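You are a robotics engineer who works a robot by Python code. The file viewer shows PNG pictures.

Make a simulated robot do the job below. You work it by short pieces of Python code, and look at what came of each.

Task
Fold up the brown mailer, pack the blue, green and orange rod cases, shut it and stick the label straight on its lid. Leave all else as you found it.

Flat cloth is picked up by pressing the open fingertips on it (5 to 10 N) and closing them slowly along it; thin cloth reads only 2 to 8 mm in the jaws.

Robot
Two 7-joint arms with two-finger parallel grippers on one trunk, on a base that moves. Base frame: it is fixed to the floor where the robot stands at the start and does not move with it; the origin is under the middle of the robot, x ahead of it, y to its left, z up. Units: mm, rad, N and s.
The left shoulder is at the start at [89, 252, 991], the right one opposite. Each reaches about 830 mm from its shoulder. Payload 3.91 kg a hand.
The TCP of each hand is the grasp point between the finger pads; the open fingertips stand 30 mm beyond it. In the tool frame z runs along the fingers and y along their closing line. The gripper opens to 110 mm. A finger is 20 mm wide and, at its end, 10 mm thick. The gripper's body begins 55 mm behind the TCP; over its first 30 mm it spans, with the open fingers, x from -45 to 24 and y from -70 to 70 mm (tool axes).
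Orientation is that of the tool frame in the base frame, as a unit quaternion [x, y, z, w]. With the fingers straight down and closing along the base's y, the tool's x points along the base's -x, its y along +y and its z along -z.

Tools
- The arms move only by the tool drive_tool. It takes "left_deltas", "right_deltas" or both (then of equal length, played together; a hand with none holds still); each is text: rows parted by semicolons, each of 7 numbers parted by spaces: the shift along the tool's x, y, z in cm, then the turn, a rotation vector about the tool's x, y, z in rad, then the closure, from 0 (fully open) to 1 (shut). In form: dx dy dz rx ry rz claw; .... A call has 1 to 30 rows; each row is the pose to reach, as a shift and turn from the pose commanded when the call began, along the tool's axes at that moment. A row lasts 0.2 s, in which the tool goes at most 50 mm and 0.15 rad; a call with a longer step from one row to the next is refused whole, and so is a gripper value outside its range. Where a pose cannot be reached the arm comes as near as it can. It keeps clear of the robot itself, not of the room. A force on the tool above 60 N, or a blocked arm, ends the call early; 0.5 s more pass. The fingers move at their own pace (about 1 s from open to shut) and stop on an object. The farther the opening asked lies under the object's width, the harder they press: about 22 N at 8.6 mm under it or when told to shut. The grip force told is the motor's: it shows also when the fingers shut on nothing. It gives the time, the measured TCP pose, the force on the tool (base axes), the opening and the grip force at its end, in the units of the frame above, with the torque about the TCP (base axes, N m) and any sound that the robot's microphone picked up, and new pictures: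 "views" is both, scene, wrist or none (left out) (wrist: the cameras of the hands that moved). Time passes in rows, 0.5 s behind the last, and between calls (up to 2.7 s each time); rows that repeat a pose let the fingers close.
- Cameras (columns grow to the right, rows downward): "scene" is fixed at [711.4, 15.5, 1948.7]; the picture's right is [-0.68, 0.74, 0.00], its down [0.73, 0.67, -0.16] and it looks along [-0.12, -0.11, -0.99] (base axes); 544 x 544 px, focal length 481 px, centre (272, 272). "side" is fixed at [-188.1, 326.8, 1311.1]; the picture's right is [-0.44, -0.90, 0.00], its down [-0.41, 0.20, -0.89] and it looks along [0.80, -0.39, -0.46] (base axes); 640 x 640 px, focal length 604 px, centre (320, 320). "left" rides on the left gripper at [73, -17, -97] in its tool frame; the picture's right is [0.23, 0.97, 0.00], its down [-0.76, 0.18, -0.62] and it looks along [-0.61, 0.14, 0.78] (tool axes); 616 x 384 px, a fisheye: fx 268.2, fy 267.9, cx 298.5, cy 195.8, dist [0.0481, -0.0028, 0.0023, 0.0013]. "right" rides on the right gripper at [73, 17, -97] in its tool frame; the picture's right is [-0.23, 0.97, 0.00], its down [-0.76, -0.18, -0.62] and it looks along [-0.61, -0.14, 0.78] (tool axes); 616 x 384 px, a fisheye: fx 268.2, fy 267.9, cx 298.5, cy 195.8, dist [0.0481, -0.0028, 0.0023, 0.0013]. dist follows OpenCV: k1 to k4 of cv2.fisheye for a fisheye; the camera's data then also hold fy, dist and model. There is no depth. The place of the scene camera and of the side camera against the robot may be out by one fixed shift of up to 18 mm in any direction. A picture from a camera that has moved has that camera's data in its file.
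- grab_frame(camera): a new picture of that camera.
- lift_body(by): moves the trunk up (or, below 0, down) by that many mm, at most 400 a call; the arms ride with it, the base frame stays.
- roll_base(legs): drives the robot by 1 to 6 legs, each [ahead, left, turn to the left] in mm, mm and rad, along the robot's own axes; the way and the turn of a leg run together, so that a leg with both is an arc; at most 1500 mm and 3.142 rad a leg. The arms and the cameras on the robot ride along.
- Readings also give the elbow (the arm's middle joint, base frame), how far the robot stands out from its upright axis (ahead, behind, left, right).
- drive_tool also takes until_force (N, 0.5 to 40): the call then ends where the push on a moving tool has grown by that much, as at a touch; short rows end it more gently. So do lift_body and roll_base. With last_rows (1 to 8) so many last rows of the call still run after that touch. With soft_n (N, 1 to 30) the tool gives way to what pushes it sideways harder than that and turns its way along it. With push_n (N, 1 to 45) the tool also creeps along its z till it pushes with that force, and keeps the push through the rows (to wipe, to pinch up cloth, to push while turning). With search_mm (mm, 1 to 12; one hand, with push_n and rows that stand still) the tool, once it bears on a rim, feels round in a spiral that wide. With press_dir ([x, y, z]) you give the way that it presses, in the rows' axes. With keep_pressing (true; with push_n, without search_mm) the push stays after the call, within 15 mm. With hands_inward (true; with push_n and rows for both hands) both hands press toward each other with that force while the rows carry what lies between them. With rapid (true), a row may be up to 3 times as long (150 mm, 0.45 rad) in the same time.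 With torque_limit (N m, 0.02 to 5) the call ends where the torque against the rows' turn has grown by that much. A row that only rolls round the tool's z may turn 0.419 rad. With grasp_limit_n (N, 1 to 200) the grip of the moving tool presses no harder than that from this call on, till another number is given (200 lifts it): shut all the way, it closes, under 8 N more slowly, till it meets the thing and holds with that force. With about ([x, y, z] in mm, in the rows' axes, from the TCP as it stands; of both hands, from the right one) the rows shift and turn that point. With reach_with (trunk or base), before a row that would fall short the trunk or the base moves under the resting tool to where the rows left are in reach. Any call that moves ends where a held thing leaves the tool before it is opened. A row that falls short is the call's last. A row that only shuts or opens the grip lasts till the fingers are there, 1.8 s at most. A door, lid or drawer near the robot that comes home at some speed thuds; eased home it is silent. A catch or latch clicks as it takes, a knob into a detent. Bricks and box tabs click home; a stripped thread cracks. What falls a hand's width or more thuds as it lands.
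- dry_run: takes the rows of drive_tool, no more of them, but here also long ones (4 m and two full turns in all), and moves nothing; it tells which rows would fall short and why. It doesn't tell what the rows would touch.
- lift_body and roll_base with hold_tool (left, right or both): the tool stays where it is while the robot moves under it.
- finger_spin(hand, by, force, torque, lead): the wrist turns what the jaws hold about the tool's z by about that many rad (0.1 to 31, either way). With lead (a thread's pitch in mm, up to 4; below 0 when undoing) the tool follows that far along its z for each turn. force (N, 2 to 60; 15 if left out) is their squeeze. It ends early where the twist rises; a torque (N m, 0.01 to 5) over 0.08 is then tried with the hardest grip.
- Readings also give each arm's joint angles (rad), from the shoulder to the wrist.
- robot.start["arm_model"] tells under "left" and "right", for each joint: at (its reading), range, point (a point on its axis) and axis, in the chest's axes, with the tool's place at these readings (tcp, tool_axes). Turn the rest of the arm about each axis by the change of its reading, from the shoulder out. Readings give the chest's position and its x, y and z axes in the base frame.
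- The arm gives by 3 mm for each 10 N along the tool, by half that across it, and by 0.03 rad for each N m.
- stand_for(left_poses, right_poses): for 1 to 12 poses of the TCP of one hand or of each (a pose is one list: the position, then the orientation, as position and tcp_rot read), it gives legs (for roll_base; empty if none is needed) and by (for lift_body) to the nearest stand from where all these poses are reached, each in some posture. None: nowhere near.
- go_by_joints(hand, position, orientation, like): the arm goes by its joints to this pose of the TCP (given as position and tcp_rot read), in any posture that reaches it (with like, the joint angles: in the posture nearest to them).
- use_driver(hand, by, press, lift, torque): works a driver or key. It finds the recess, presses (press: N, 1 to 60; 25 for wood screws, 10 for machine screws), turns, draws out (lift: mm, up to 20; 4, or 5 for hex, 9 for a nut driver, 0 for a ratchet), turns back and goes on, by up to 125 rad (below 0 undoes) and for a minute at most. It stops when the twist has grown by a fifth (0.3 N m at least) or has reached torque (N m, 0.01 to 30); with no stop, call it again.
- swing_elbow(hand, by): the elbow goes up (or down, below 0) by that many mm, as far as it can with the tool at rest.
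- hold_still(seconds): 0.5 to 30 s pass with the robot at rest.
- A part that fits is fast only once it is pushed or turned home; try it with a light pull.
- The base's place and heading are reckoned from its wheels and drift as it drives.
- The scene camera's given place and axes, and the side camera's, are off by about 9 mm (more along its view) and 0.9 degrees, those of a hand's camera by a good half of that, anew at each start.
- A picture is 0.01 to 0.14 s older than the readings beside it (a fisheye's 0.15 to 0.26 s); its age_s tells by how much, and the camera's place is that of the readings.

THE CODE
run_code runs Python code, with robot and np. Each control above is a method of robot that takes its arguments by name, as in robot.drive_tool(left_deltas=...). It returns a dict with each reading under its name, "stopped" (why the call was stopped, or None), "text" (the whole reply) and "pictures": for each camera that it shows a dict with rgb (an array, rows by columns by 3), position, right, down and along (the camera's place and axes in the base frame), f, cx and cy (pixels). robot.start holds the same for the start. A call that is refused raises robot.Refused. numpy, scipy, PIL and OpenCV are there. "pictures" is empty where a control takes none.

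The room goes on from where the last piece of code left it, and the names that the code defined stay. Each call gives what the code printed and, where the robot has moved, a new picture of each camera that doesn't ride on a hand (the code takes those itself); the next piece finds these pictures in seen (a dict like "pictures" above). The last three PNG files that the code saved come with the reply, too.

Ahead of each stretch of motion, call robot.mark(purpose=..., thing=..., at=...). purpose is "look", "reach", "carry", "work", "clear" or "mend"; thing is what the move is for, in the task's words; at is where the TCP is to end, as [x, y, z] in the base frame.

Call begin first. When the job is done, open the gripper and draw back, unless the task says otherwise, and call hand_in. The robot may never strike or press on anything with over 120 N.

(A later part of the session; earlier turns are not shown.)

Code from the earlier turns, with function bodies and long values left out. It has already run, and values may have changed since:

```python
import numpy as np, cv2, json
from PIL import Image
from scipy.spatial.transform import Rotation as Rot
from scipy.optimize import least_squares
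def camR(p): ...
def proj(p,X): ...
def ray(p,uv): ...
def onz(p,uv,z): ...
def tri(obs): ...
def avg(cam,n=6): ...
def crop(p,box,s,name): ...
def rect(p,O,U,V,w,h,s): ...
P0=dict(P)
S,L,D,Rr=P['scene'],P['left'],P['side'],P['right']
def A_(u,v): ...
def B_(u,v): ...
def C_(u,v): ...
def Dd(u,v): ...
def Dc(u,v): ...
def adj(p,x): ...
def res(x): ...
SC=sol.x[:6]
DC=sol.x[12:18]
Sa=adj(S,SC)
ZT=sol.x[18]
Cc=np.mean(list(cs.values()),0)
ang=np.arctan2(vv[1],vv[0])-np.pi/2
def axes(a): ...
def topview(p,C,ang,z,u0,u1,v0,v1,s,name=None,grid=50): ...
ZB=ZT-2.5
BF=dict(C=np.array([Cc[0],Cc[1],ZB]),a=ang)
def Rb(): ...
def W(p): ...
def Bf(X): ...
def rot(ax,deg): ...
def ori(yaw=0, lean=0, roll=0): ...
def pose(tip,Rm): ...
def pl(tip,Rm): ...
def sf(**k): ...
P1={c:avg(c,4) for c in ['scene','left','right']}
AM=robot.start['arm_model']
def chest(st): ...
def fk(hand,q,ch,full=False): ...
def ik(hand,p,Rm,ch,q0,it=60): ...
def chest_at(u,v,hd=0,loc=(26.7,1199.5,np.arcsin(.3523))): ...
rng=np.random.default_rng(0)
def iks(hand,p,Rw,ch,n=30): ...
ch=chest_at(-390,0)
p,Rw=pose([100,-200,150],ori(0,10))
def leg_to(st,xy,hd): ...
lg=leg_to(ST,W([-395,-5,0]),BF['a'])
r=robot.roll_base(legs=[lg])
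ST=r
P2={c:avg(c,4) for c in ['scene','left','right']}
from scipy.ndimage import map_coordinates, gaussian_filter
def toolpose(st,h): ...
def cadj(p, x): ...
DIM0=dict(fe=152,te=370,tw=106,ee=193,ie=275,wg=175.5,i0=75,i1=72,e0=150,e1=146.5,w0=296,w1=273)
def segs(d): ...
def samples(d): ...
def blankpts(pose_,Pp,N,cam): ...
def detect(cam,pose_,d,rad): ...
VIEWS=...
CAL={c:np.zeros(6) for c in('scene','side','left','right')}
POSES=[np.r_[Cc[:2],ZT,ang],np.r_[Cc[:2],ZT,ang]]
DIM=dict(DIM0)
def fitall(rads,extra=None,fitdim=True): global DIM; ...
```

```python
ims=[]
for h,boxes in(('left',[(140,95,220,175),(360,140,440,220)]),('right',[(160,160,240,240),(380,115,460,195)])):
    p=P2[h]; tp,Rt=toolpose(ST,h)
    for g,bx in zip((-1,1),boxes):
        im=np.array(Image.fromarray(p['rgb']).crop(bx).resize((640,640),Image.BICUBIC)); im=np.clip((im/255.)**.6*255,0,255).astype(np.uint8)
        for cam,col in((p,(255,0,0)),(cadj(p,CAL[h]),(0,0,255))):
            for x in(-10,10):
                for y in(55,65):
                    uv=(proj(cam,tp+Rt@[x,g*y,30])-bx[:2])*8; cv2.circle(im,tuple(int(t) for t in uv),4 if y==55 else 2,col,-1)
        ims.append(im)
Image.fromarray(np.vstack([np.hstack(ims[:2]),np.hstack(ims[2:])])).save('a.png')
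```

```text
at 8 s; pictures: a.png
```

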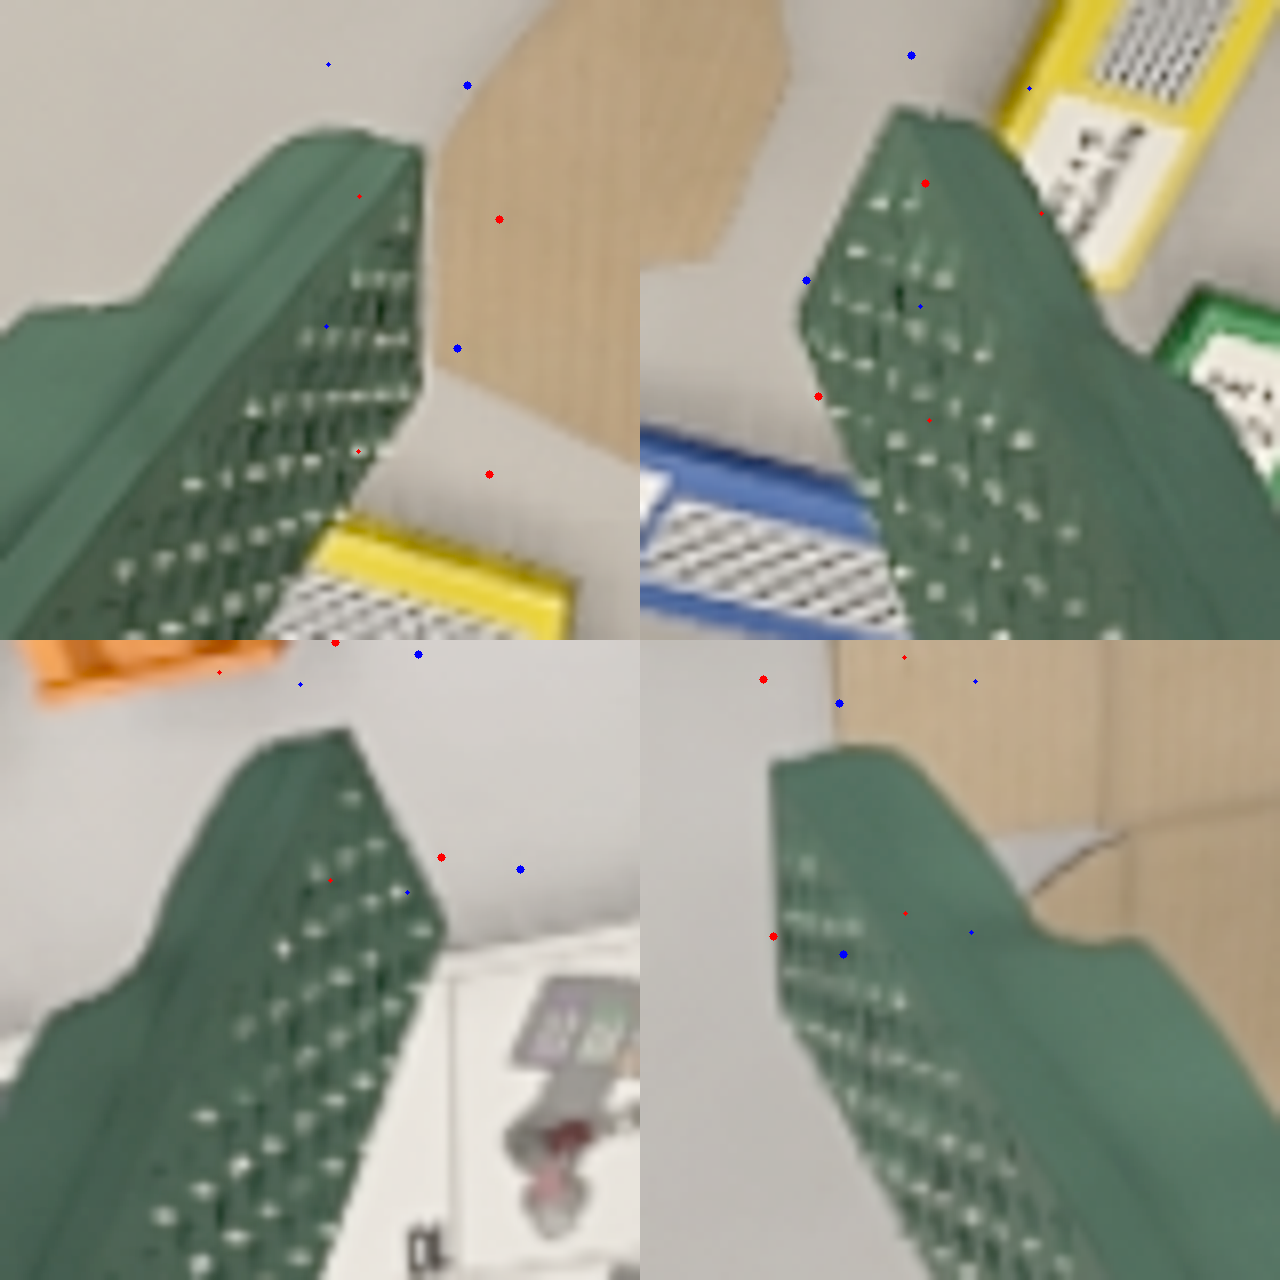

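```python
TIPOBS={'left':[((1,-1),(140+422/8,95+148/8)),((-1,-1),(140+421/8,95+390/8)),((1,1),(360+257/8,140+107/8)),((-1,1),(360+157/8,140+318/8))],
 'right':[((1,-1),(160+349/8,160+89/8)),((-1,-1),(160+447/8,160+290/8)),((1,1),(380+129/8,115+124/8)),((-1,1),(380+138/8,115+365/8))]}
TP2={h:toolpose(ST,h) for h in('left','right')}
def tipres(cal,ps,d):
    r=[]
    for h in TIPOBS:
        cam=cadj(P2[h],cal[h]); tp,Rt=TP2[h]
        for (sx,sy),uv in TIPOBS[h]: r+=list((proj(cam,tp+Rt@[sx*9.3,sy*55,29.8])-uv)/.7)
    return np.array(r)
fitall([4,3],extra=tipres); print(tipres(CAL,0,0).round(1))
```

```text
scene 0 116 rms 0.10 med 0.07
side 0 98 rms 0.34 med 0.06
left 0 33 rms 0.38 med 0.35
left 0 64 rms 0.21 med 0.17
right 0 38 rms 0.13 med 0.05
left 1 66 rms 0.21 med 0.12
right 1 50 rms 0.29 med 0.16
scene [-1.8 -2.  11.5] [ 0.011   0.0009 -0.0116] [5.2 4.9 2.8]
side [ 2.1 16.3 -7.2] [-0.0106  0.0065 -0.0042] [3.6 2.3 4.6]
left [4.7 5.2 4.9] [ 0.0008 -0.0062  0.0029] [0.4 0.3 0.5]
right [ 0.4 -4.5 -0.9] [ 0.0061 -0.0064  0.0015] [0.4 0.4 0.6]
pose 0 [ 752.3 -309.4  852.9] 22.2 [1.3 0.9 1.1]
pose 1 [ 747.  -305.3  853. ] 22.96 [0.6 0.7 1.1]
{'fe': np.float64(151.0), 'te': np.float64(369.4), 'tw': np.float64(105.9), 'ee': np.float64(191.6), 'ie': np.float64(274.5), 'wg': np.float64(174.8), 'i0': np.float64(74.1), 'i1': np.float64(71.7), 'e0': np.float64(148.6), 'e1': np.float64(146.0), 'w0': np.float64(295.3), 'w1': np.float64(272.3)}
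[ 0.  -0.9 -0.6 -0.1 -0.2  0.2 -0.1  0.1  0.1 -0.   0.4 -1.1  0.3  1.1
  0.3 -0. ]
at 8 s; pictures: none, as the robot has not moved
```

```python
from scipy.spatial.transform import Slerp
from scipy.interpolate import PchipInterpolator
ZB=850.0
def setBF(q): BF['C']=np.array([q[0],q[1],ZB]); BF['a']=float(q[3])
setBF(POSES[1])
CMD={h:toolpose(ST,h) for h in('left','right')}; CLAW={'left':0.,'right':0.}
def claw(op): return float(np.clip(1-op/110,0,1))
def tipof(p,Rw): return Bf(p+30*Rw[:,2])
def cur(h): p,Rw=CMD[h]; return tipof(p,Rw),Rb().T@Rw
def meas(h,st=None): p,Rw=toolpose(st or ST,h); return tipof(p,Rw),Rb().T@Rw
def at(Rm,pt,off):   # tip centre, so that the tool point off (tool axes, from the tip centre) lies at pt
    return np.asarray(pt,float)-Rm@np.asarray(off,float)
def path(h,wps,step=35,rstep=.12,n=None,ease=True):
    """wps: (tip, R, opening) in the blank frame -> rows along a smooth curve"""
    t0,Rc=cur(h); T=[t0]+[np.asarray(w[0],float) for w in wps]; Rs=[Rc]+[w[1] for w in wps]
    cl=[CLAW[h]]
    for w in wps: cl.append(cl[-1] if len(w)<3 or w[2] is None else claw(w[2]))
    d=[max(np.linalg.norm(T[i+1]-T[i])/step,np.linalg.norm(Rot.from_matrix(Rs[i+1]@Rs[i].T).as_rotvec())/rstep,abs(cl[i+1]-cl[i])/.25,.2) for i in range(len(wps))]
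    s=np.r_[0,np.cumsum(d)]
    if n is None: n=int(np.ceil(s[-1]*(1.2 if ease else 1)))+(1 if ease else 0)
    x=np.arange(1,n+1)/n
    if ease: x=x-0.2*np.sin(2*np.pi*x)/(2*np.pi)*1.0
    ss=np.clip(x*s[-1],0,s[-1]); pos=PchipInterpolator(s,np.array(T))(ss); rr=Slerp(s,Rot.from_matrix(np.array(Rs)))(ss).as_matrix(); cc=np.interp(ss,s,cl)
    return [(pos[i],rr[i],float(cc[i])) for i in range(n)]
def rowtext(h,rows):
    p0,R0_=CMD[h]; out=[]
    for tip,Rm,c in rows:
        p,Rw=pose(tip,Rm); d=R0_.T@(p-p0)/10; rv=Rot.from_matrix(R0_.T@Rw).as_rotvec()
        out.append(' '.join('%.4f'%x for x in[*d,*rv,c]))
    return '; '.join(out)
def mk(left,right):
    n=max(len(left or[]),len(right or[])); k={}
    for h,rw in(('left',left),('right',right)):
        if rw: k[h+'_deltas']=rowtext(h,list(rw)+[rw[-1]]*(n-len(rw)))
    return k
def dry(left=None,right=None):
    r=robot.dry_run(**mk(left,right)); print(r['text']); return r
def show(r=None,hs=('left','right')):
    r=r or ST
    for h in hs:
        t,Rm=meas(h,r); tc,Rc=cur(h)
        print(h[0].upper(),'tip',t.round(1),'cmd',tc.round(1),'dR',np.degrees(Rot.from_matrix(Rm@Rc.T).as_rotvec()).round(1),'F',(Rb().T@r[h+'_force']).round(1),'T',(Rb().T@r[h+'_ft_torque']).round(2),'op',r[h+'_opening'],'g',r[h+'_gripper_force'],'q',np.round(r[h+'_joint angles'],2))
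KNOWN=('clock','left_','right_','trunk travel','robot x','stands out','chest ')
def extra_text(r): 
    t=[l for l in r['text'].split('\n') if not l.startswith(KNOWN)]
    if t: print('  >>',' | '.join(t))
def resync(h,comp=True):
    p,Rw=toolpose(ST,h); F=np.array(ST[h+'_force'])
    if comp and np.linalg.norm(F)>1.5:
        Ft=Rw.T@F; p=p-Rw@(Ft*[.15,.15,.3])
    CMD[h]=(p,Rw)
def drive(left=None,right=None,quiet=False,**kw):
    global ST
    r=robot.drive_tool(**mk(left,right),**kw); ST=r
    for h,rw in(('left',left),('right',right)):
        if rw:
            CMD[h]=pose(*rw[-1][:2]); CLAW[h]=rw[-1][2]
            if r['stopped'] or 'push_n' in kw or 'soft_n' in kw: resync(h)
    if r['stopped']: print('STOPPED:',r['stopped'])
    extra_text(r)
    if not quiet: show(r)
    return r
def mark(purpose,thing,tip,Rm=None):
    p=pose(tip,ori() if Rm is None else Rm)[0]; robot.mark(purpose=purpose,thing=thing,at=[round(float(x),1) for x in p])
def cal(p,c): return cadj(p,CAL[c])
def pic(c,n=2): return cal(avg(c,n),c)
OL=ori(0,10)
pL=path('left',[([10,60,120],OL,70),([0,70,18],OL,70)],step=40); print(len(pL))
r=dry(left=pL); print(r.keys())
ch=chest(ST); OR=ori(90,2.7)
p,Rw=pose([-104,-90,150],OR); qg,e,er=ik('right',p,Rw,ch,[1.6,0.79,-1.4,2.2,1.2,-1.62,-.4]); print(qg.round(2),e,er)
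q0=np.array(ST['right_joint angles'])
for t in np.linspace(0,1,11):
    a,Rm,pp,_=fk('right',q0+t*(qg-q0),ch,True); print(round(t,1),Bf(a).round(),(Rb().T@Rm[:,2]).round(2),'wrist',Bf(pp[5]).round(),'elb',Bf(pp[3]).round())
```

```text
11
every row is in reach
dict_keys(['stopped', 'text', 'every row is in reach', 'pictures'])
[ 2.08  0.47 -1.6   2.35  1.64 -1.52  0.29] 4.721768995590352e-13 7.482237493530175e-16
0.0 [ -55. -361.  375.] [ 0.  0. -1.] wrist [ -55. -361.  565.] elb [-306. -536.  528.]
0.1 [ -52. -325.  375.] [ 0.11  0.5  -0.86] wrist [ -73. -420.  538.] elb [-339. -566.  482.]
0.2 [ -35. -296.  407.] [ 0.24  0.84 -0.48] wrist [ -81. -456.  498.] elb [-352. -587.  428.]
0.3 [  -7. -289.  448.] [ 0.37  0.93 -0.03] wrist [ -78. -465.  455.] elb [-345. -596.  372.]
0.4 [  32. -290.  470.] [0.5  0.82 0.28] wrist [ -64. -446.  417.] elb [-317. -594.  323.]
0.5 [  74. -272.  459.] [0.63 0.69 0.36] wrist [ -46. -402.  392.] elb [-274. -582.  288.]
0.6 [ 102. -214.  420.] [0.71 0.67 0.21] wrist [ -33. -341.  381.] elb [-222. -559.  271.]
0.7 [  92. -129.  362.] [ 0.66  0.74 -0.1 ] wrist [ -33. -270.  381.] elb [-166. -527.  274.]
0.8 [ 37. -57. 292.] [ 0.45  0.75 -0.48] wrist [ -49. -199.  384.] elb [-116. -488.  297.]
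0.9 [-41. -41. 223.] [ 0.2   0.51 -0.84] wrist [ -79. -137.  382.] elb [ -77. -442.  336.]
1.0 [-105.  -90.  180.] [ 0.05  0.   -1.  ] wrist [-114.  -90.  370.] elb [ -55. -392.  387.]
at 8 s; pictures: scene, side
```

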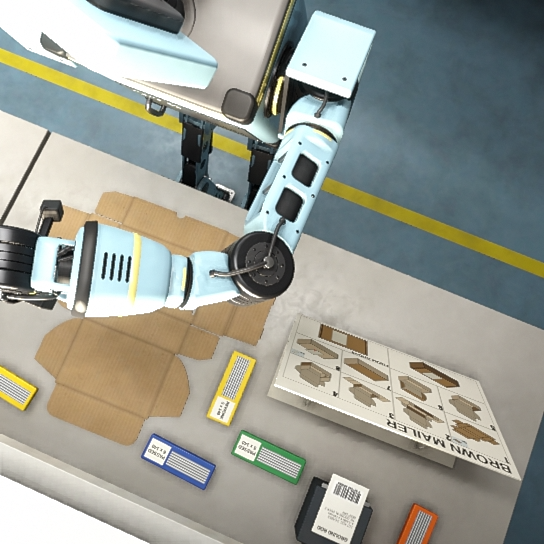

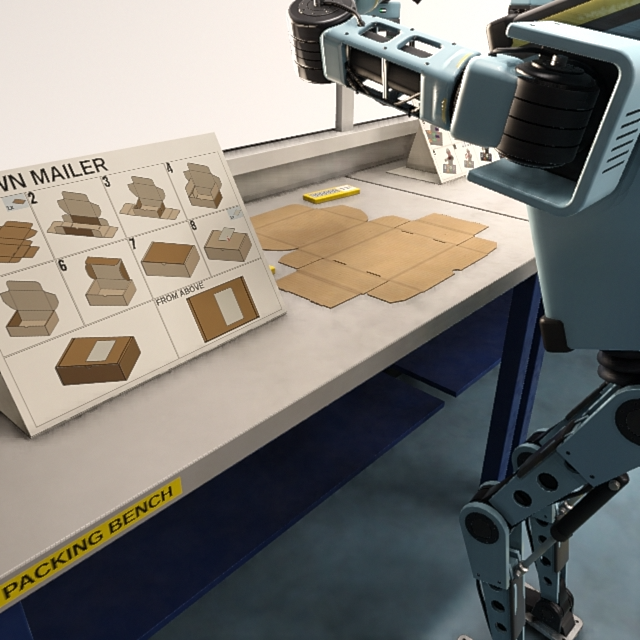

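```python
mark('reach','brown mailer (hold its base down)',[0,70,3],OL)
drive(left=pL)
P3={'left':avg('left',3)}
p,Rw=pose([-104,-170,150],OR); qg,e,er=ik('right',p,Rw,chest(ST),[1.8,0.7,-1.4,2.2,1.5,-1.62,0]); print(qg.round(2),e,er)
mark('reach','front wall of the brown mailer',[-100,-65,0],OR)
r=robot.go_by_joints(hand='right',position=[float(x) for x in p],orientation=[float(x) for x in Rot.from_matrix(Rw).as_quat()],like=[float(x) for x in qg]); ST=r; extra_text(r); CMD['right']=(p,Rw); show(); print(r['stopped'],r['chest position'])
P3['right']=avg('right',3)
crop(P3['left'],(0,0,616,384),2,'b.png'); crop(P3['right'],(0,0,616,384),2,'c.png')
```

```text
>> left joints allow a turn about the tool's z of: [4.887, -1.745]
L tip [-1.9 70.3 19.4] cmd [-0. 70. 18.] dR [ 0.1 -0.1  0.1] F [-1.5 -0.4  0.2] T [ 0.01 -0.   -0.02] op 70.2 g 0.2 q [ 1.79  0.51 -1.77  2.09  1.15 -1.42  1.66]
R tip [ -55.9 -360.2  344.9] cmd [ -55.6 -360.4  343.6] dR [0. 0. 0.] F [-0.4 -0.3  0. ] T [0.01 0.01 0.02] op 109.9 g 0.1 q [ 0.19  2.14  0.6   2.03 -0.9   1.63 -2.44]
[ 2.06  0.78 -1.59  2.48  1.64 -1.55  0.12] 3.26540580689313e-13 3.420729110892344e-16
L tip [-2.2 70.  19.6] cmd [-0. 70. 18.] dR [-0.1 -0.1  0.1] F [-0.3  0.1  0.5] T [-0.02 -0.   -0.01] op 70.2 g 0.1 q [ 1.79  0.5  -1.79  2.08  1.15 -1.4   1.66]
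R tip [-104.1 -169.9  150.6] cmd [-104. -170.  150.] dR [0.1 0.1 0.1] F [ 0.   0.  -0.3] T [-0.   -0.01  0.04] op 109.9 g 0.0 q [ 1.98  0.78 -1.54  2.48  1.61 -1.59  0.11]
None [404.0, -464.5, 1204.2]
at 16 s; pictures: scene, side, b.png, c.png
```

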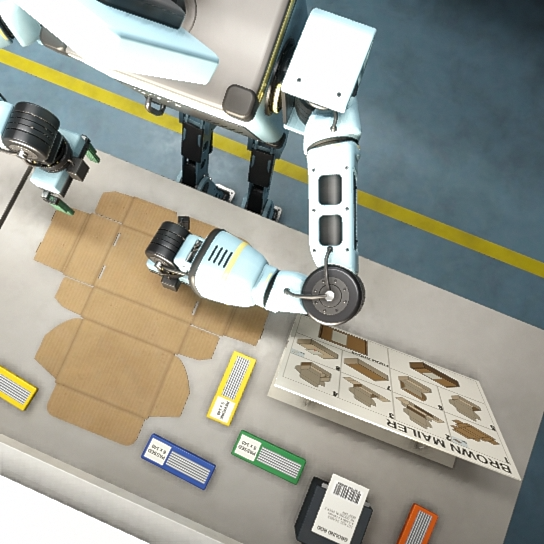

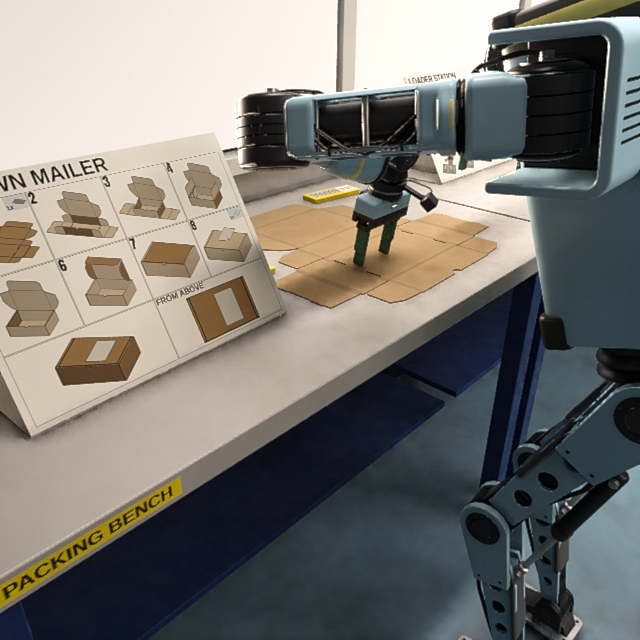

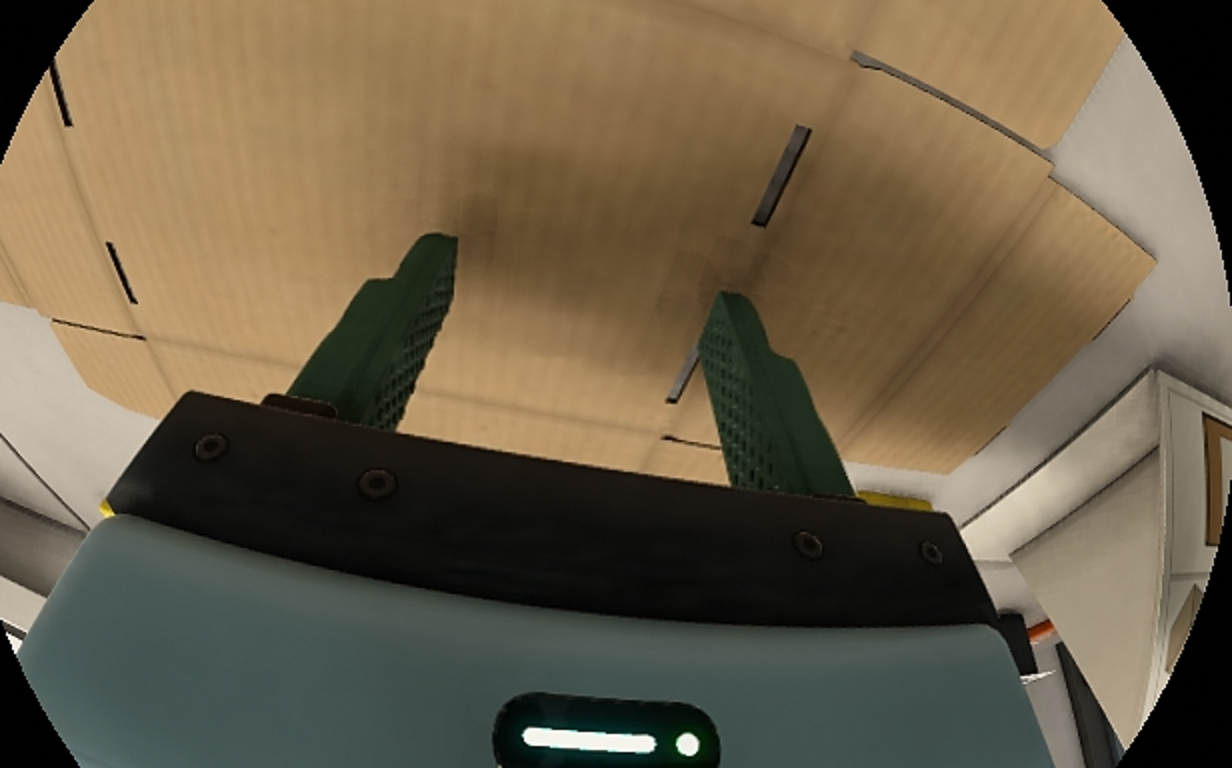

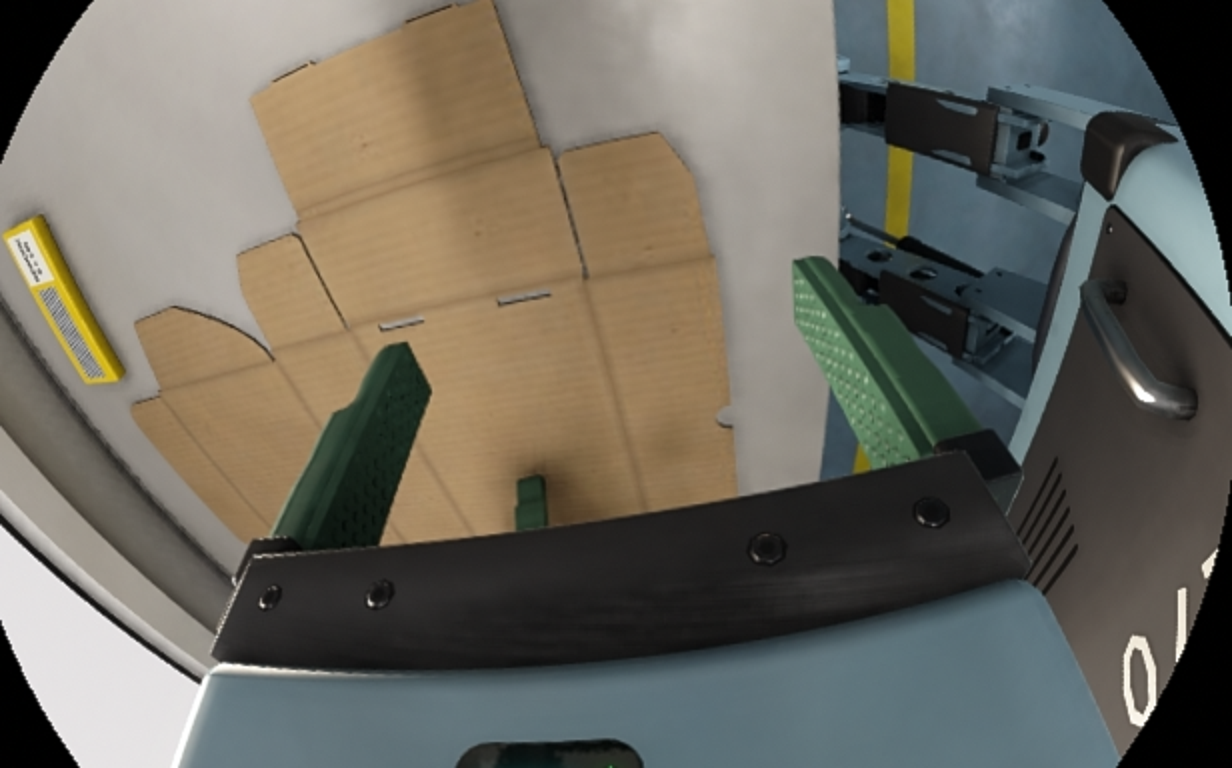

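```python
VIEWS+= [(P3['left'],'left',1),(P3['right'],'right',1)]
fitall([4,3],extra=tipres); setBF(POSES[1])
def tv(p,z,u0,u1,v0,v1,s,name=None,grid=20): return topview(p,BF['C'],BF['a'],ZB+z,u0,u1,v0,v1,s,name,grid)
tv(cal(P3['right'],'right'),POSES[1][2]-ZB,-170,110,-290,-20,5,'a.png',10)
tv(cal(P3['left'],'left'),POSES[1][2]-ZB,-100,100,60,290,6,'b.png',10)
crop(P3['left'],(360,15,590,145),6,'c.png')
```

```text
scene 0 116 rms 0.14 med 0.11
side 0 97 rms 0.35 med 0.08
left 0 33 rms 0.39 med 0.25
left 0 64 rms 0.29 med 0.24
right 0 38 rms 0.28 med 0.14
left 1 67 rms 0.52 med 0.19
right 1 50 rms 0.30 med 0.21
left 1 22 rms 1.38 med 0.50
right 1 70 rms 0.30 med 0.14
scene [-6.2 -3.6  5.4] [ 0.0085  0.0041 -0.0135] [5.9 5.  3. ]
side [  3.9  16.9 -11. ] [-0.0107  0.0041 -0.0042] [3.6 2.3 4.8]
left [4.8 5.3 3.6] [-0.0017 -0.0049  0.0023] [0.4 0.3 0.8]
right [-0.6 -5.   1.2] [ 0.0053 -0.0043  0.0022] [0.4 0.3 0.7]
pose 0 [ 755.1 -310.2  851.2] 22.28 [1.  0.9 1.1]
pose 1 [ 747.5 -303.9  850.5] 23.0 [0.5 0.5 0.8]
{'fe': np.float64(152.2), 'te': np.float64(371.8), 'tw': np.float64(106.5), 'ee': np.float64(192.1), 'ie': np.float64(275.5), 'wg': np.float64(175.8), 'i0': np.float64(74.4), 'i1': np.float64(72.1), 'e0': np.float64(149.8), 'e1': np.float64(147.3), 'w0': np.float64(297.3), 'w1': np.float64(274.4)}
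at 16 s; pictures: a.png, b.png, c.png
```

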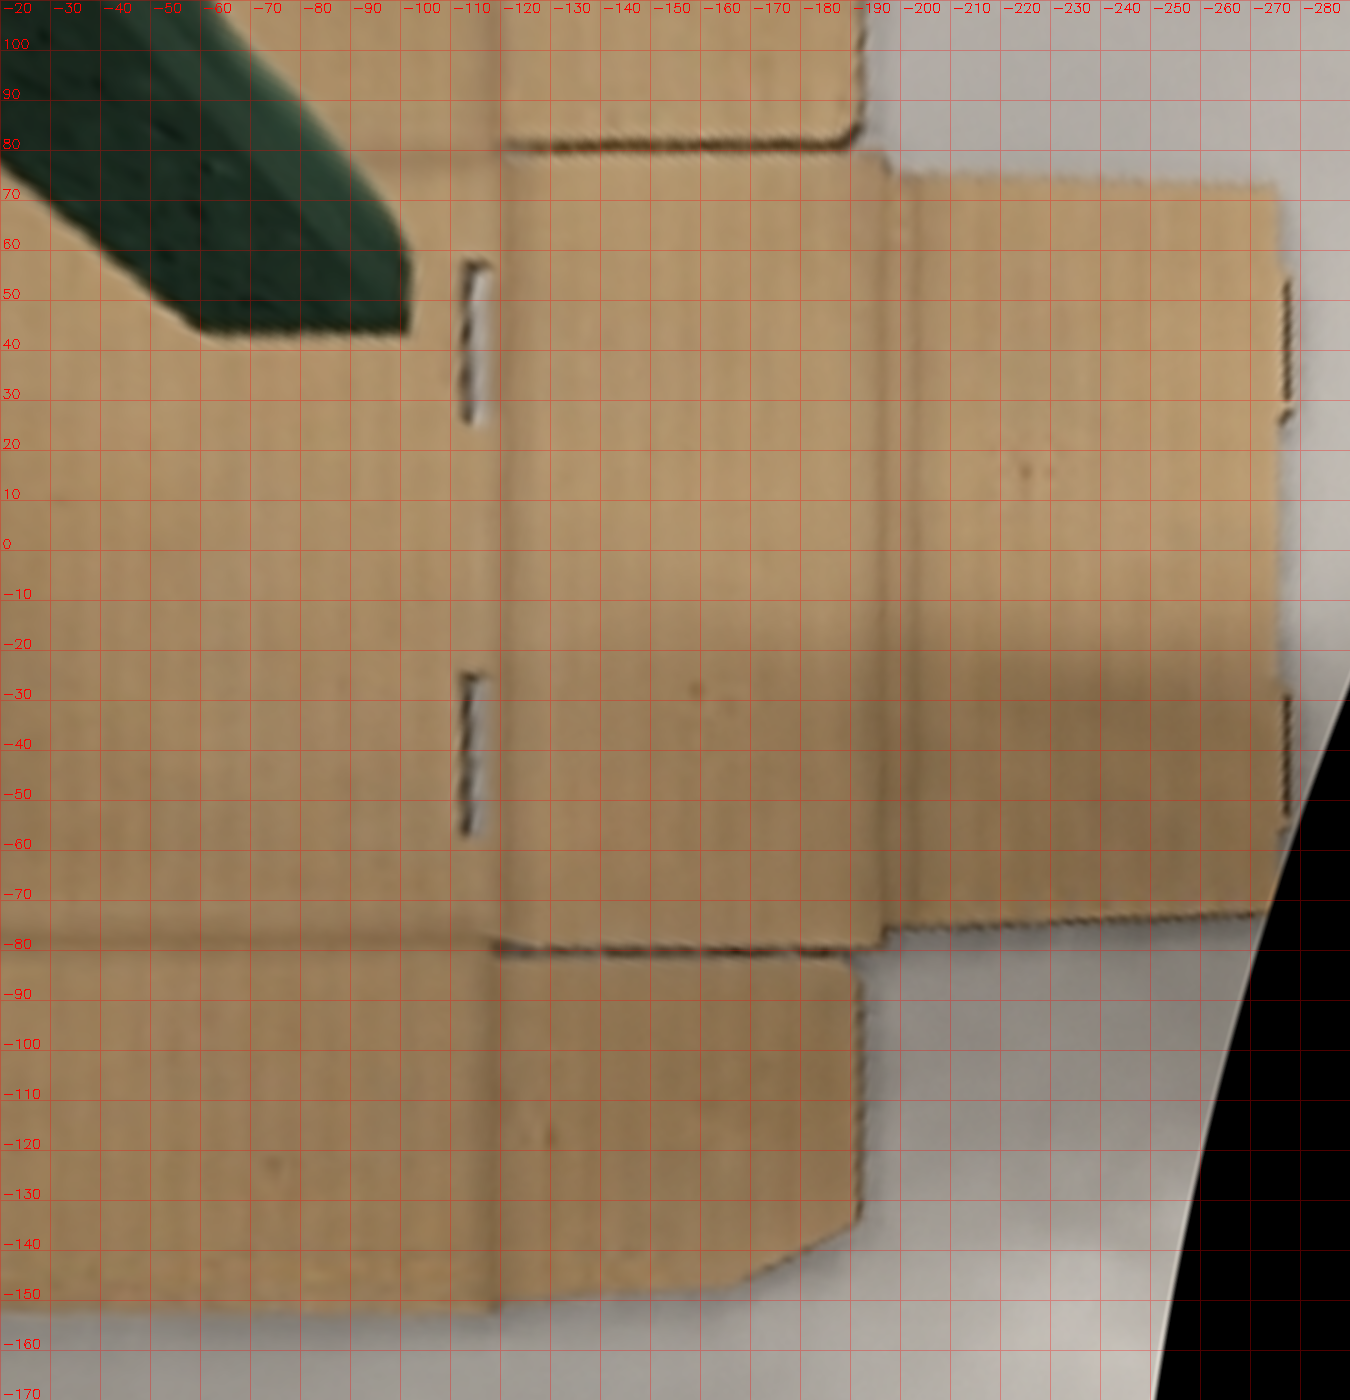

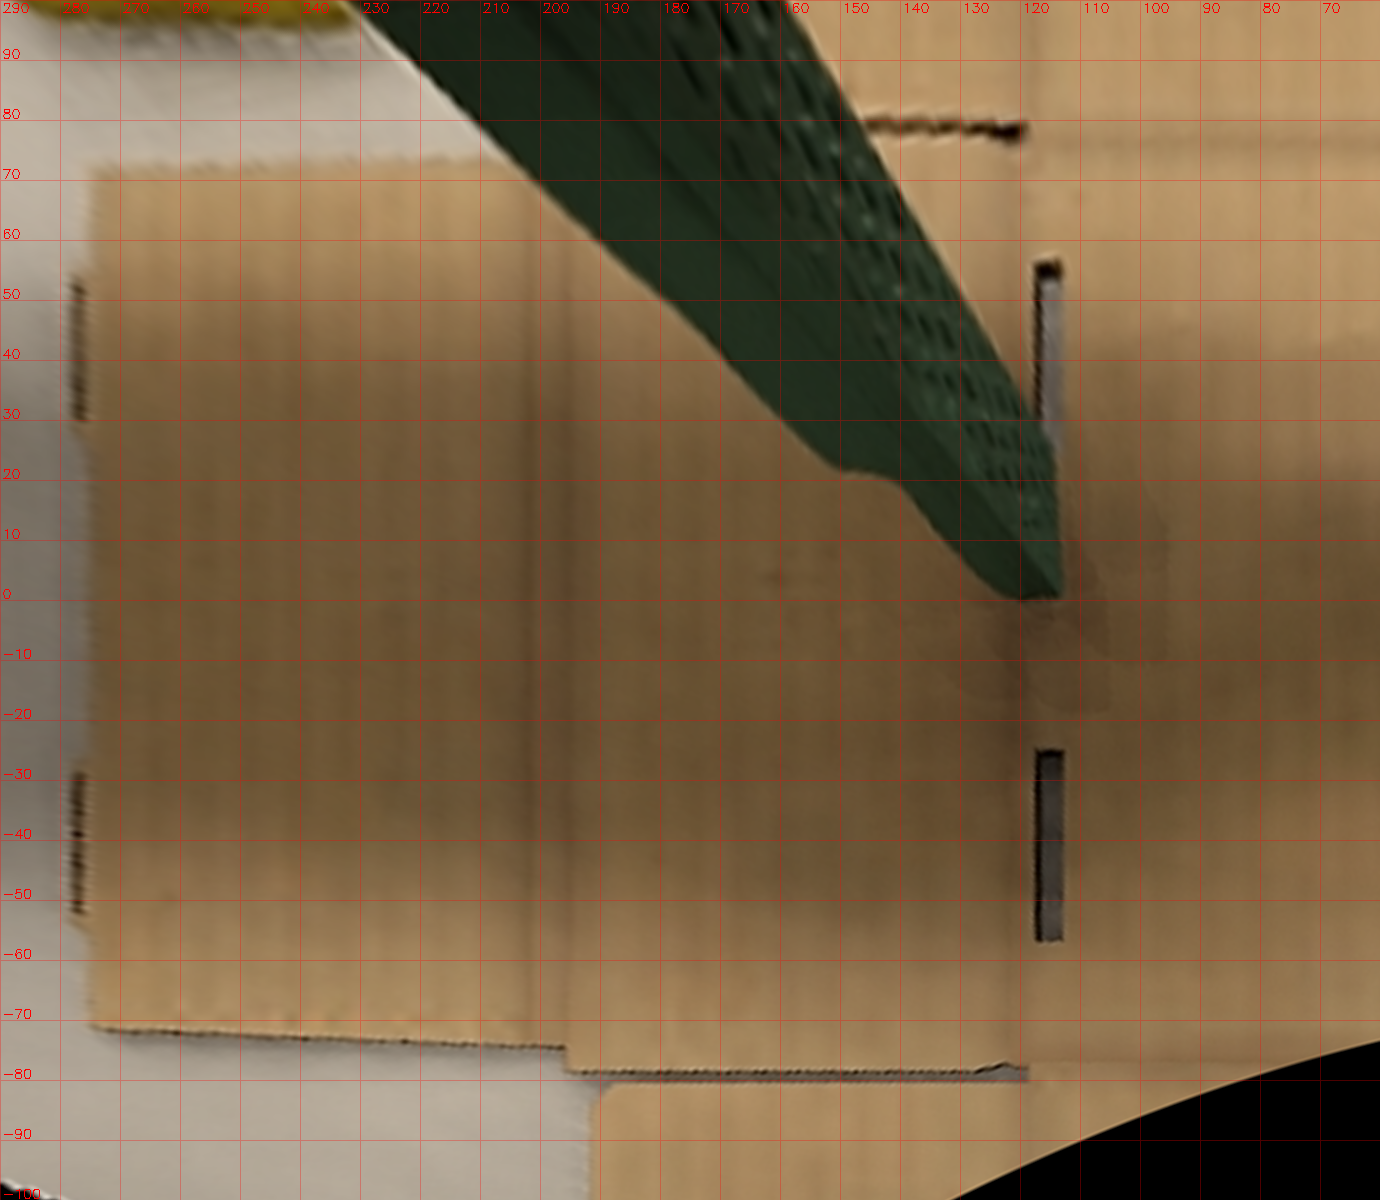

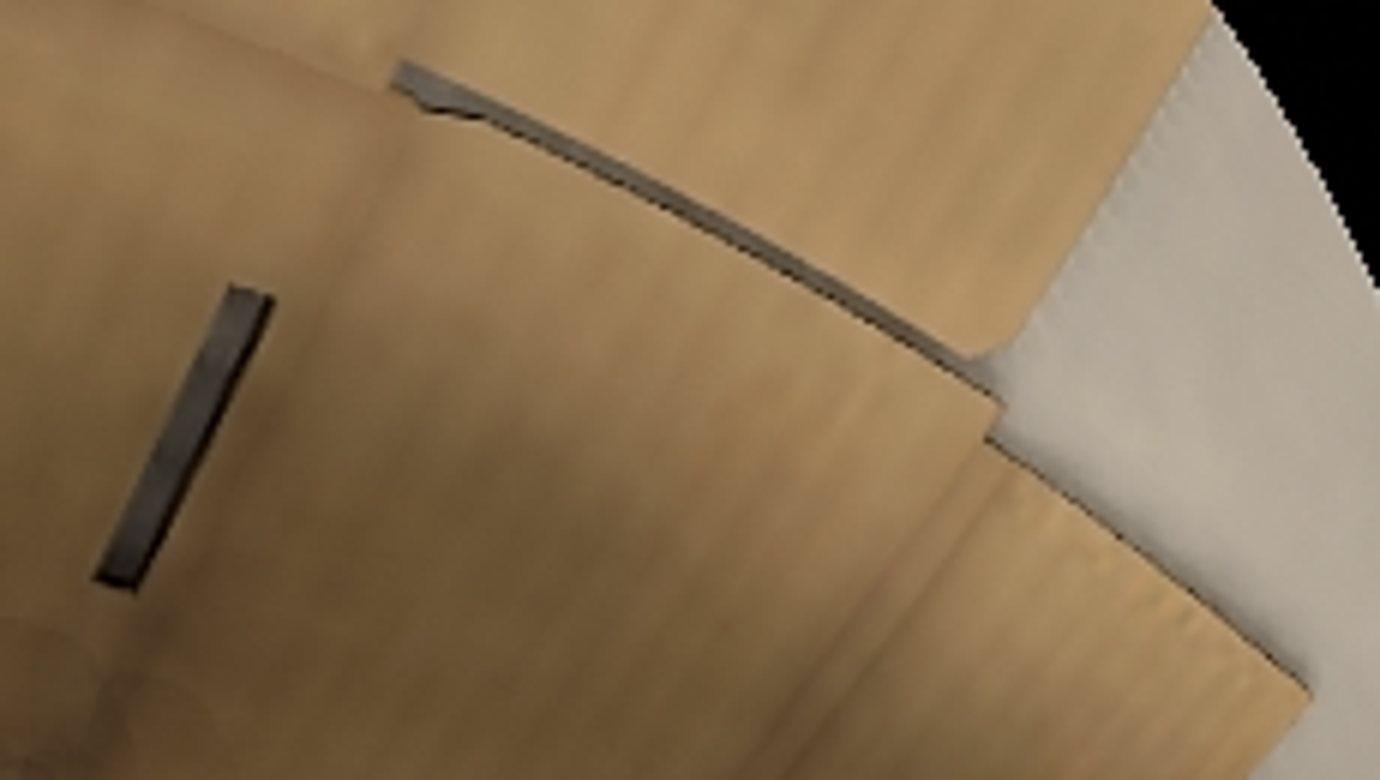

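```python
def tdir(h,d): return [float(x) for x in CMD[h][1].T@(Rb()@np.asarray(d,float))]
def hold(h,n): t,Rm=cur(h); return [(t,Rm,CLAW[h])]*n
resync('left'); t,Rm=cur('left')
mark('work','brown mailer (hold its base down)',[0,70,2],OL)
rows=[(np.array([-1,69,w]),OL,CLAW['left']) for w in(12,7)]+[(np.array([-1,69,7.]),OL,CLAW['left'])]*4
drive(left=rows,push_n=25,keep_pressing=True,press_dir=tdir('left',[0,0,-1])); print(ST['clock'])
```

```text
>> left joints allow a turn about the tool's z of: [4.887, -1.745]
L tip [-2.4 71.2 15. ] cmd [-1.3 70.3  8.4] dR [0. 0. 0.] F [-3.6  5.6 21.9] T [0.13 0.23 0.06] op 70.2 g 0.1 q [ 1.78  0.5  -1.79  2.07  1.14 -1.4   1.65]
R tip [-105.8 -171.1  149.4] cmd [-105.1 -171.   150. ] dR [0.  0.1 0.3] F [ 0.4 -0.3  0.6] T [-0.   -0.01  0.01] op 109.9 g 0.1 q [ 1.98  0.78 -1.54  2.48  1.61 -1.59  0.11]
17.4
at 17 s; pictures: scene, side
```

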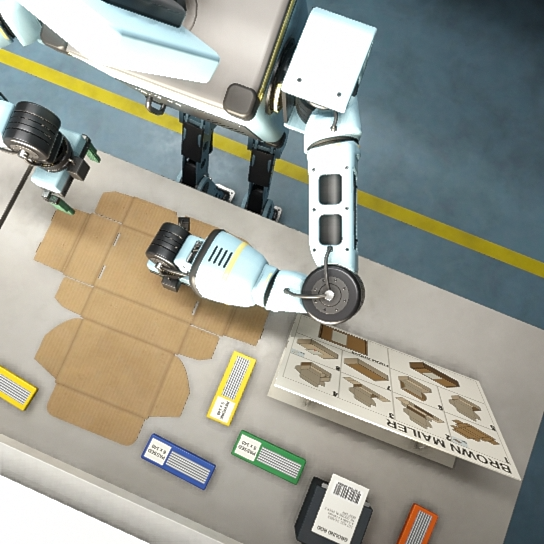

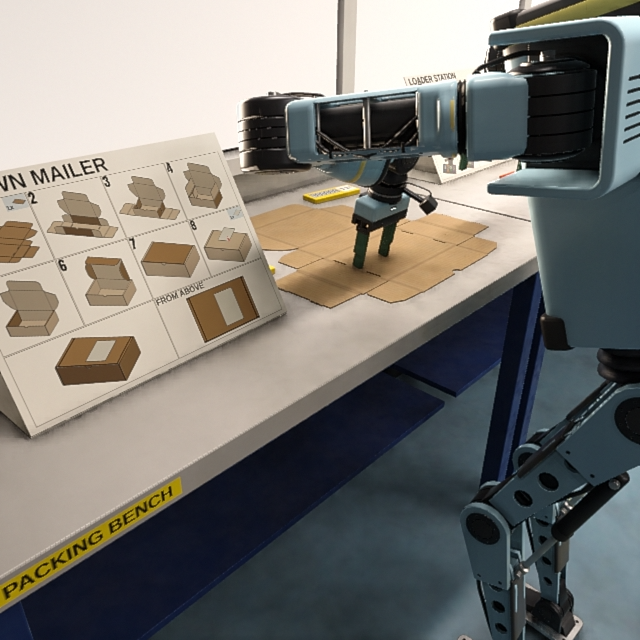

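```python
print(ST['text'])
P4={c:avg(c,3) for c in('left','right','side')}
print(P3['left']['position'],P4['left']['position'])
crop(P4['left'],(0,0,616,384),2,'a.png'); crop(P4['right'],(200,180,360,290),8,'b.png'); crop(P4['side'],(300,150,460,310),7,'c.png')
```

```text
clock: 17.4
left_position: [712.7, -241.3, 894.5]
left_tcp_rot: [-0.199, 0.976, 0.017, 0.085]
left_force: [-5.5, 3.8, 21.9]
left_mean force: [-6.57, 5.07, 28.73]
left_still pressing with: 25
left_ft_torque: [0.03, 0.26, 0.06]
left_opening: 70.2
left_gripper_force: 0.1
left_joint angles: [1.775, 0.501, -1.791, 2.068, 1.14, -1.395, 1.653]
left_elbow: [553.5, 15.4, 1148.0]
right_position: [715.7, -503.3, 1029.4]
right_tcp_rot: [0.835, -0.55, 0.012, -0.019]
right_force: [0.5, -0.1, 0.6]
right_mean force: [-0.11, -0.61, -0.02]
right_ft_torque: [0.0, -0.01, 0.01]
right_opening: 109.9
right_gripper_force: 0.1
right_joint angles: [1.983, 0.778, -1.539, 2.478, 1.613, -1.587, 0.113]
right_elbow: [832.1, -789.9, 1212.3]
left joints allow a turn about the tool's z of: [4.887, -1.745]
trunk travel left (down, up): [-450.0, 64.0]
robot x, y, heading: [381.3, -471.9, 0.388]
stands out: [432.0, 280.0, 453.0, 528.0]
chest position: [401.0, -462.9, 1202.0]
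chest axes: [[0.8705, 0.3549, -0.341], [-0.3776, 0.926, -0.0003], [0.3157, 0.129, 0.94]]
[ 638.4 -293.4  982.9] [ 638.5 -293.6  978.5]
at 17 s; pictures: a.png, b.png, c.png
```

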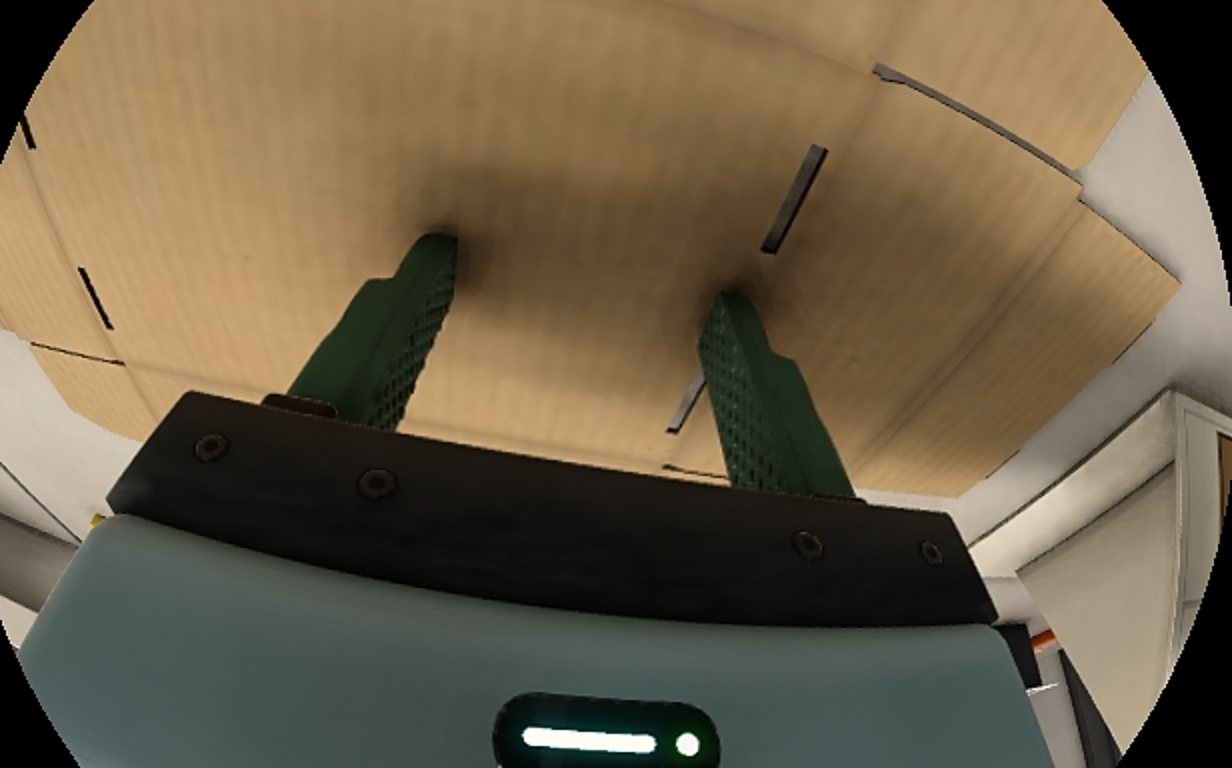

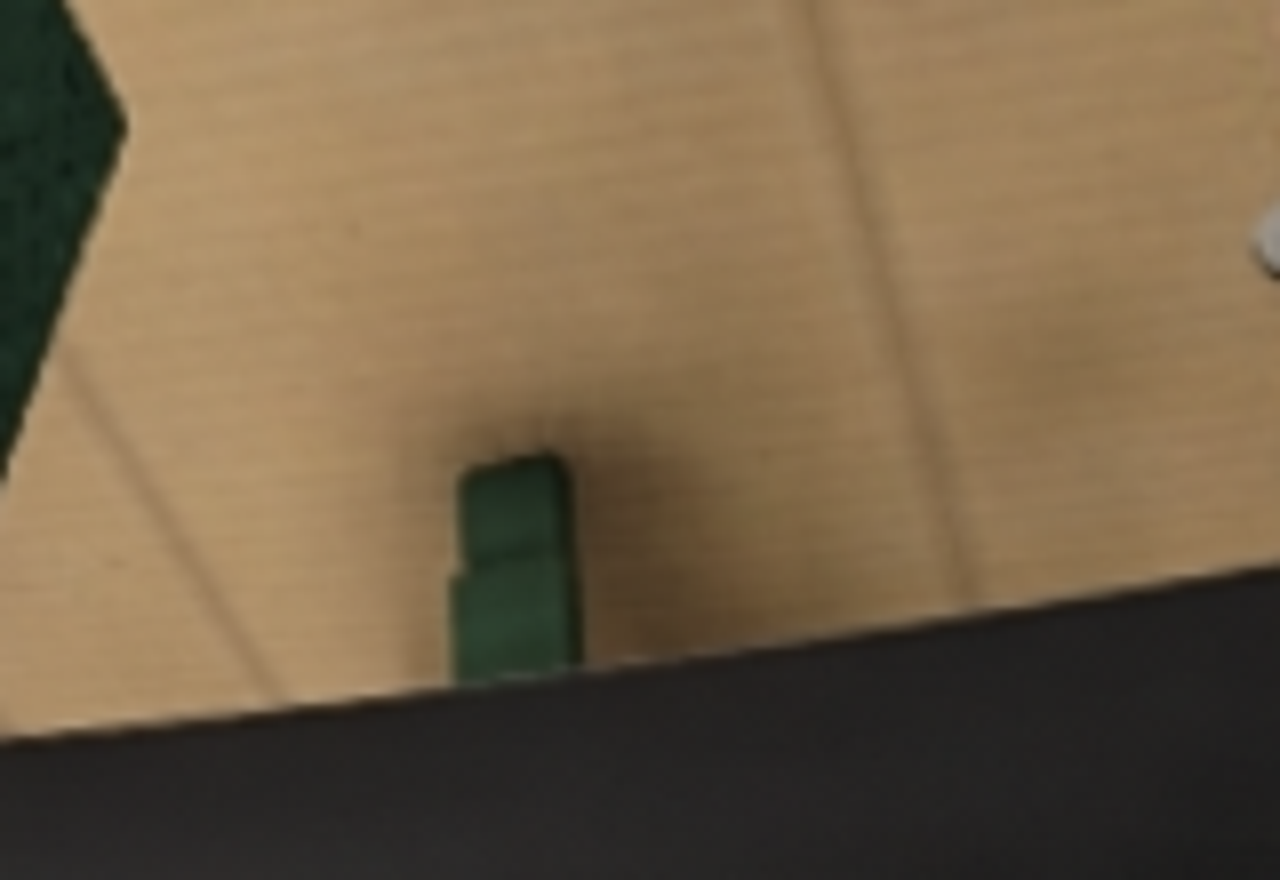

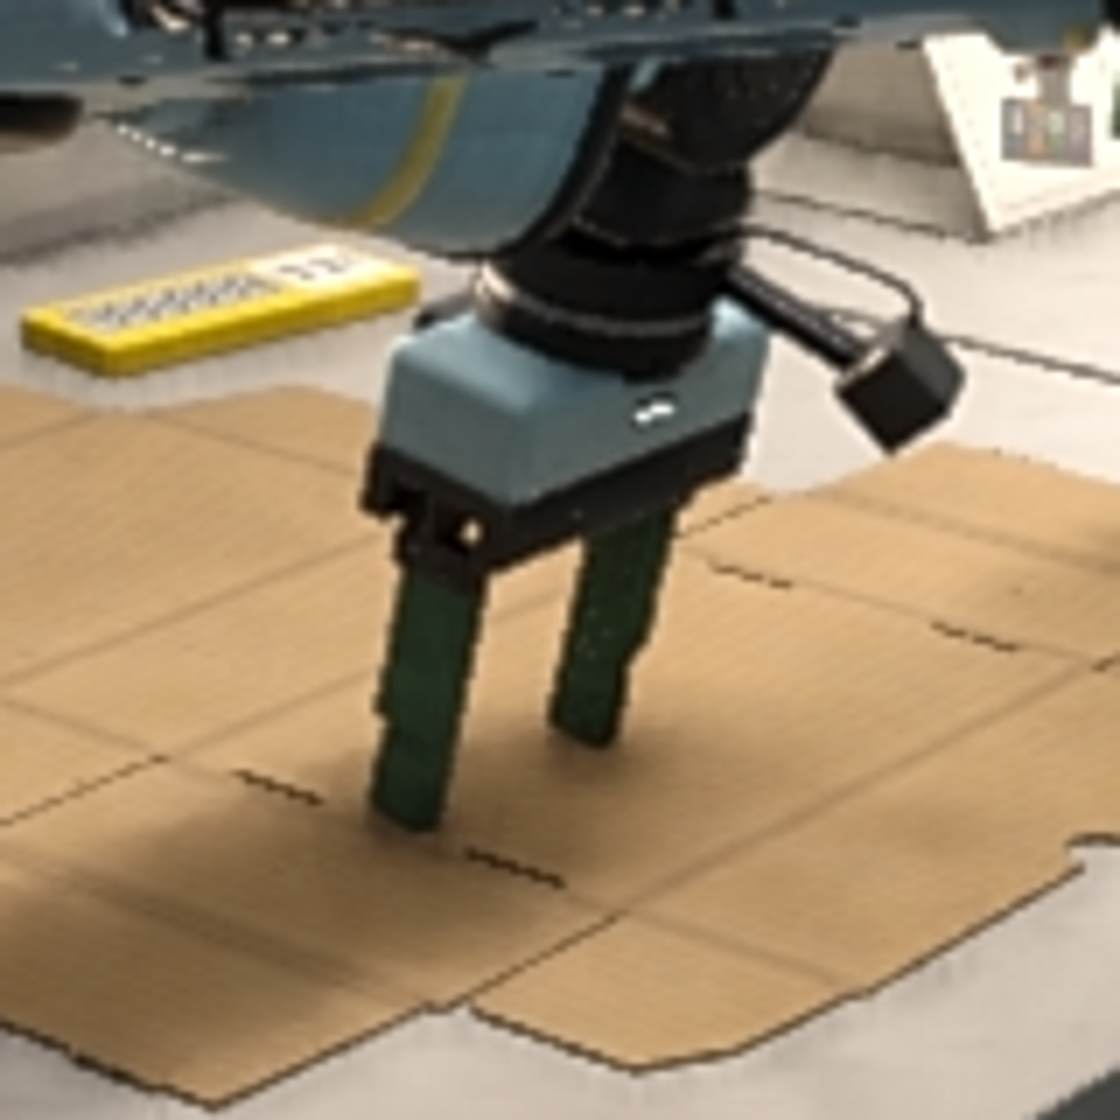

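```python
def pnp(p,obs,fixrot=False):
    def rs(x):
        q=adj(p,np.r_[x[:3],x[3:]]); return np.r_[np.concatenate([proj(q,W(X))-uv for X,uv in obs]),x[3:]/(1e-4 if fixrot else .02)]
    so=least_squares(rs,np.zeros(6),x_scale=[1,1,1,.01,.01,.01]); print('shift',(Rb().T@so.x[:3]).round(1),'rot',np.degrees(Rb().T@so.x[3:]).round(2),'res',so.fun[:-3].round(1)); return so.x
z0=POSES[1][2]-ZB
X_=[(-57,115.2,z0),(-25,115.2,z0),(57,115.2,z0),(-79,119,z0),(-72,275.5,z0),(72,275.5,z0),(-25,-115.2,z0),(25,-115.2,z0),(57,-115.2,z0)]
o3=[(804,127),(759,225),(671,402),(853,56),(1157,261),(948,473),(69,126),(108,243),(134,303)]
o4=[(820,148),(768,253),(672,433),(875,69),(1181,283),(956,497),(32,148),(81,268),(111,329)]
for p,o in((P3['left'],o3),(P4['left'],o4)):
    pnp(cal(p,'left'),[(X,np.array(uv)/2) for X,uv in zip(X_,o)])
    pnp(cal(p,'left'),[(X,np.array(uv)/2) for X,uv in zip(X_,o)],True)
r=robot.grab_frame(camera='left'); print(r['text'],r['taken'])
```

```text
shift [-0.6 -0.6  1.7] rot [-0.04 -0.08  0.05] res [ 0.4 -0.1 -0.1 -0.2 -0.1 -0.1 -0.4  0.3  0.1  0.   0.1  0.  -0.3 -0.3
  0.3 -0.1  0.   0.4]
shift [-0.4 -0.7  1.8] rot [-0. -0.  0.] res [ 0.4 -0.2 -0.  -0.2  0.  -0.1 -0.5  0.1  0.  -0.4  0.3 -0.1 -0.3  0.
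  0.4  0.2  0.1  0.8]
shift [ -0.2   0.  -10. ] rot [ 0.12 -0.12  0.11] res [ 0.3 -0.4 -0.  -0.4 -0.3 -0.2 -0.3  0.6 -0.   0.5  0.7 -0.1  0.1 -0.2
 -0.1  0.1 -0.2  0.4]
shift [ 0.1  0.5 -9.9] rot [ 0. -0.  0.] res [ 0.  -0.6 -0.1 -0.5 -0.3  0.1 -0.6  0.3  0.5  0.3  1.2  0.2  0.5  0.1
  0.2  0.3  0.1  0.6]
taken
at 17 s; pictures: none, as the robot has not moved
```

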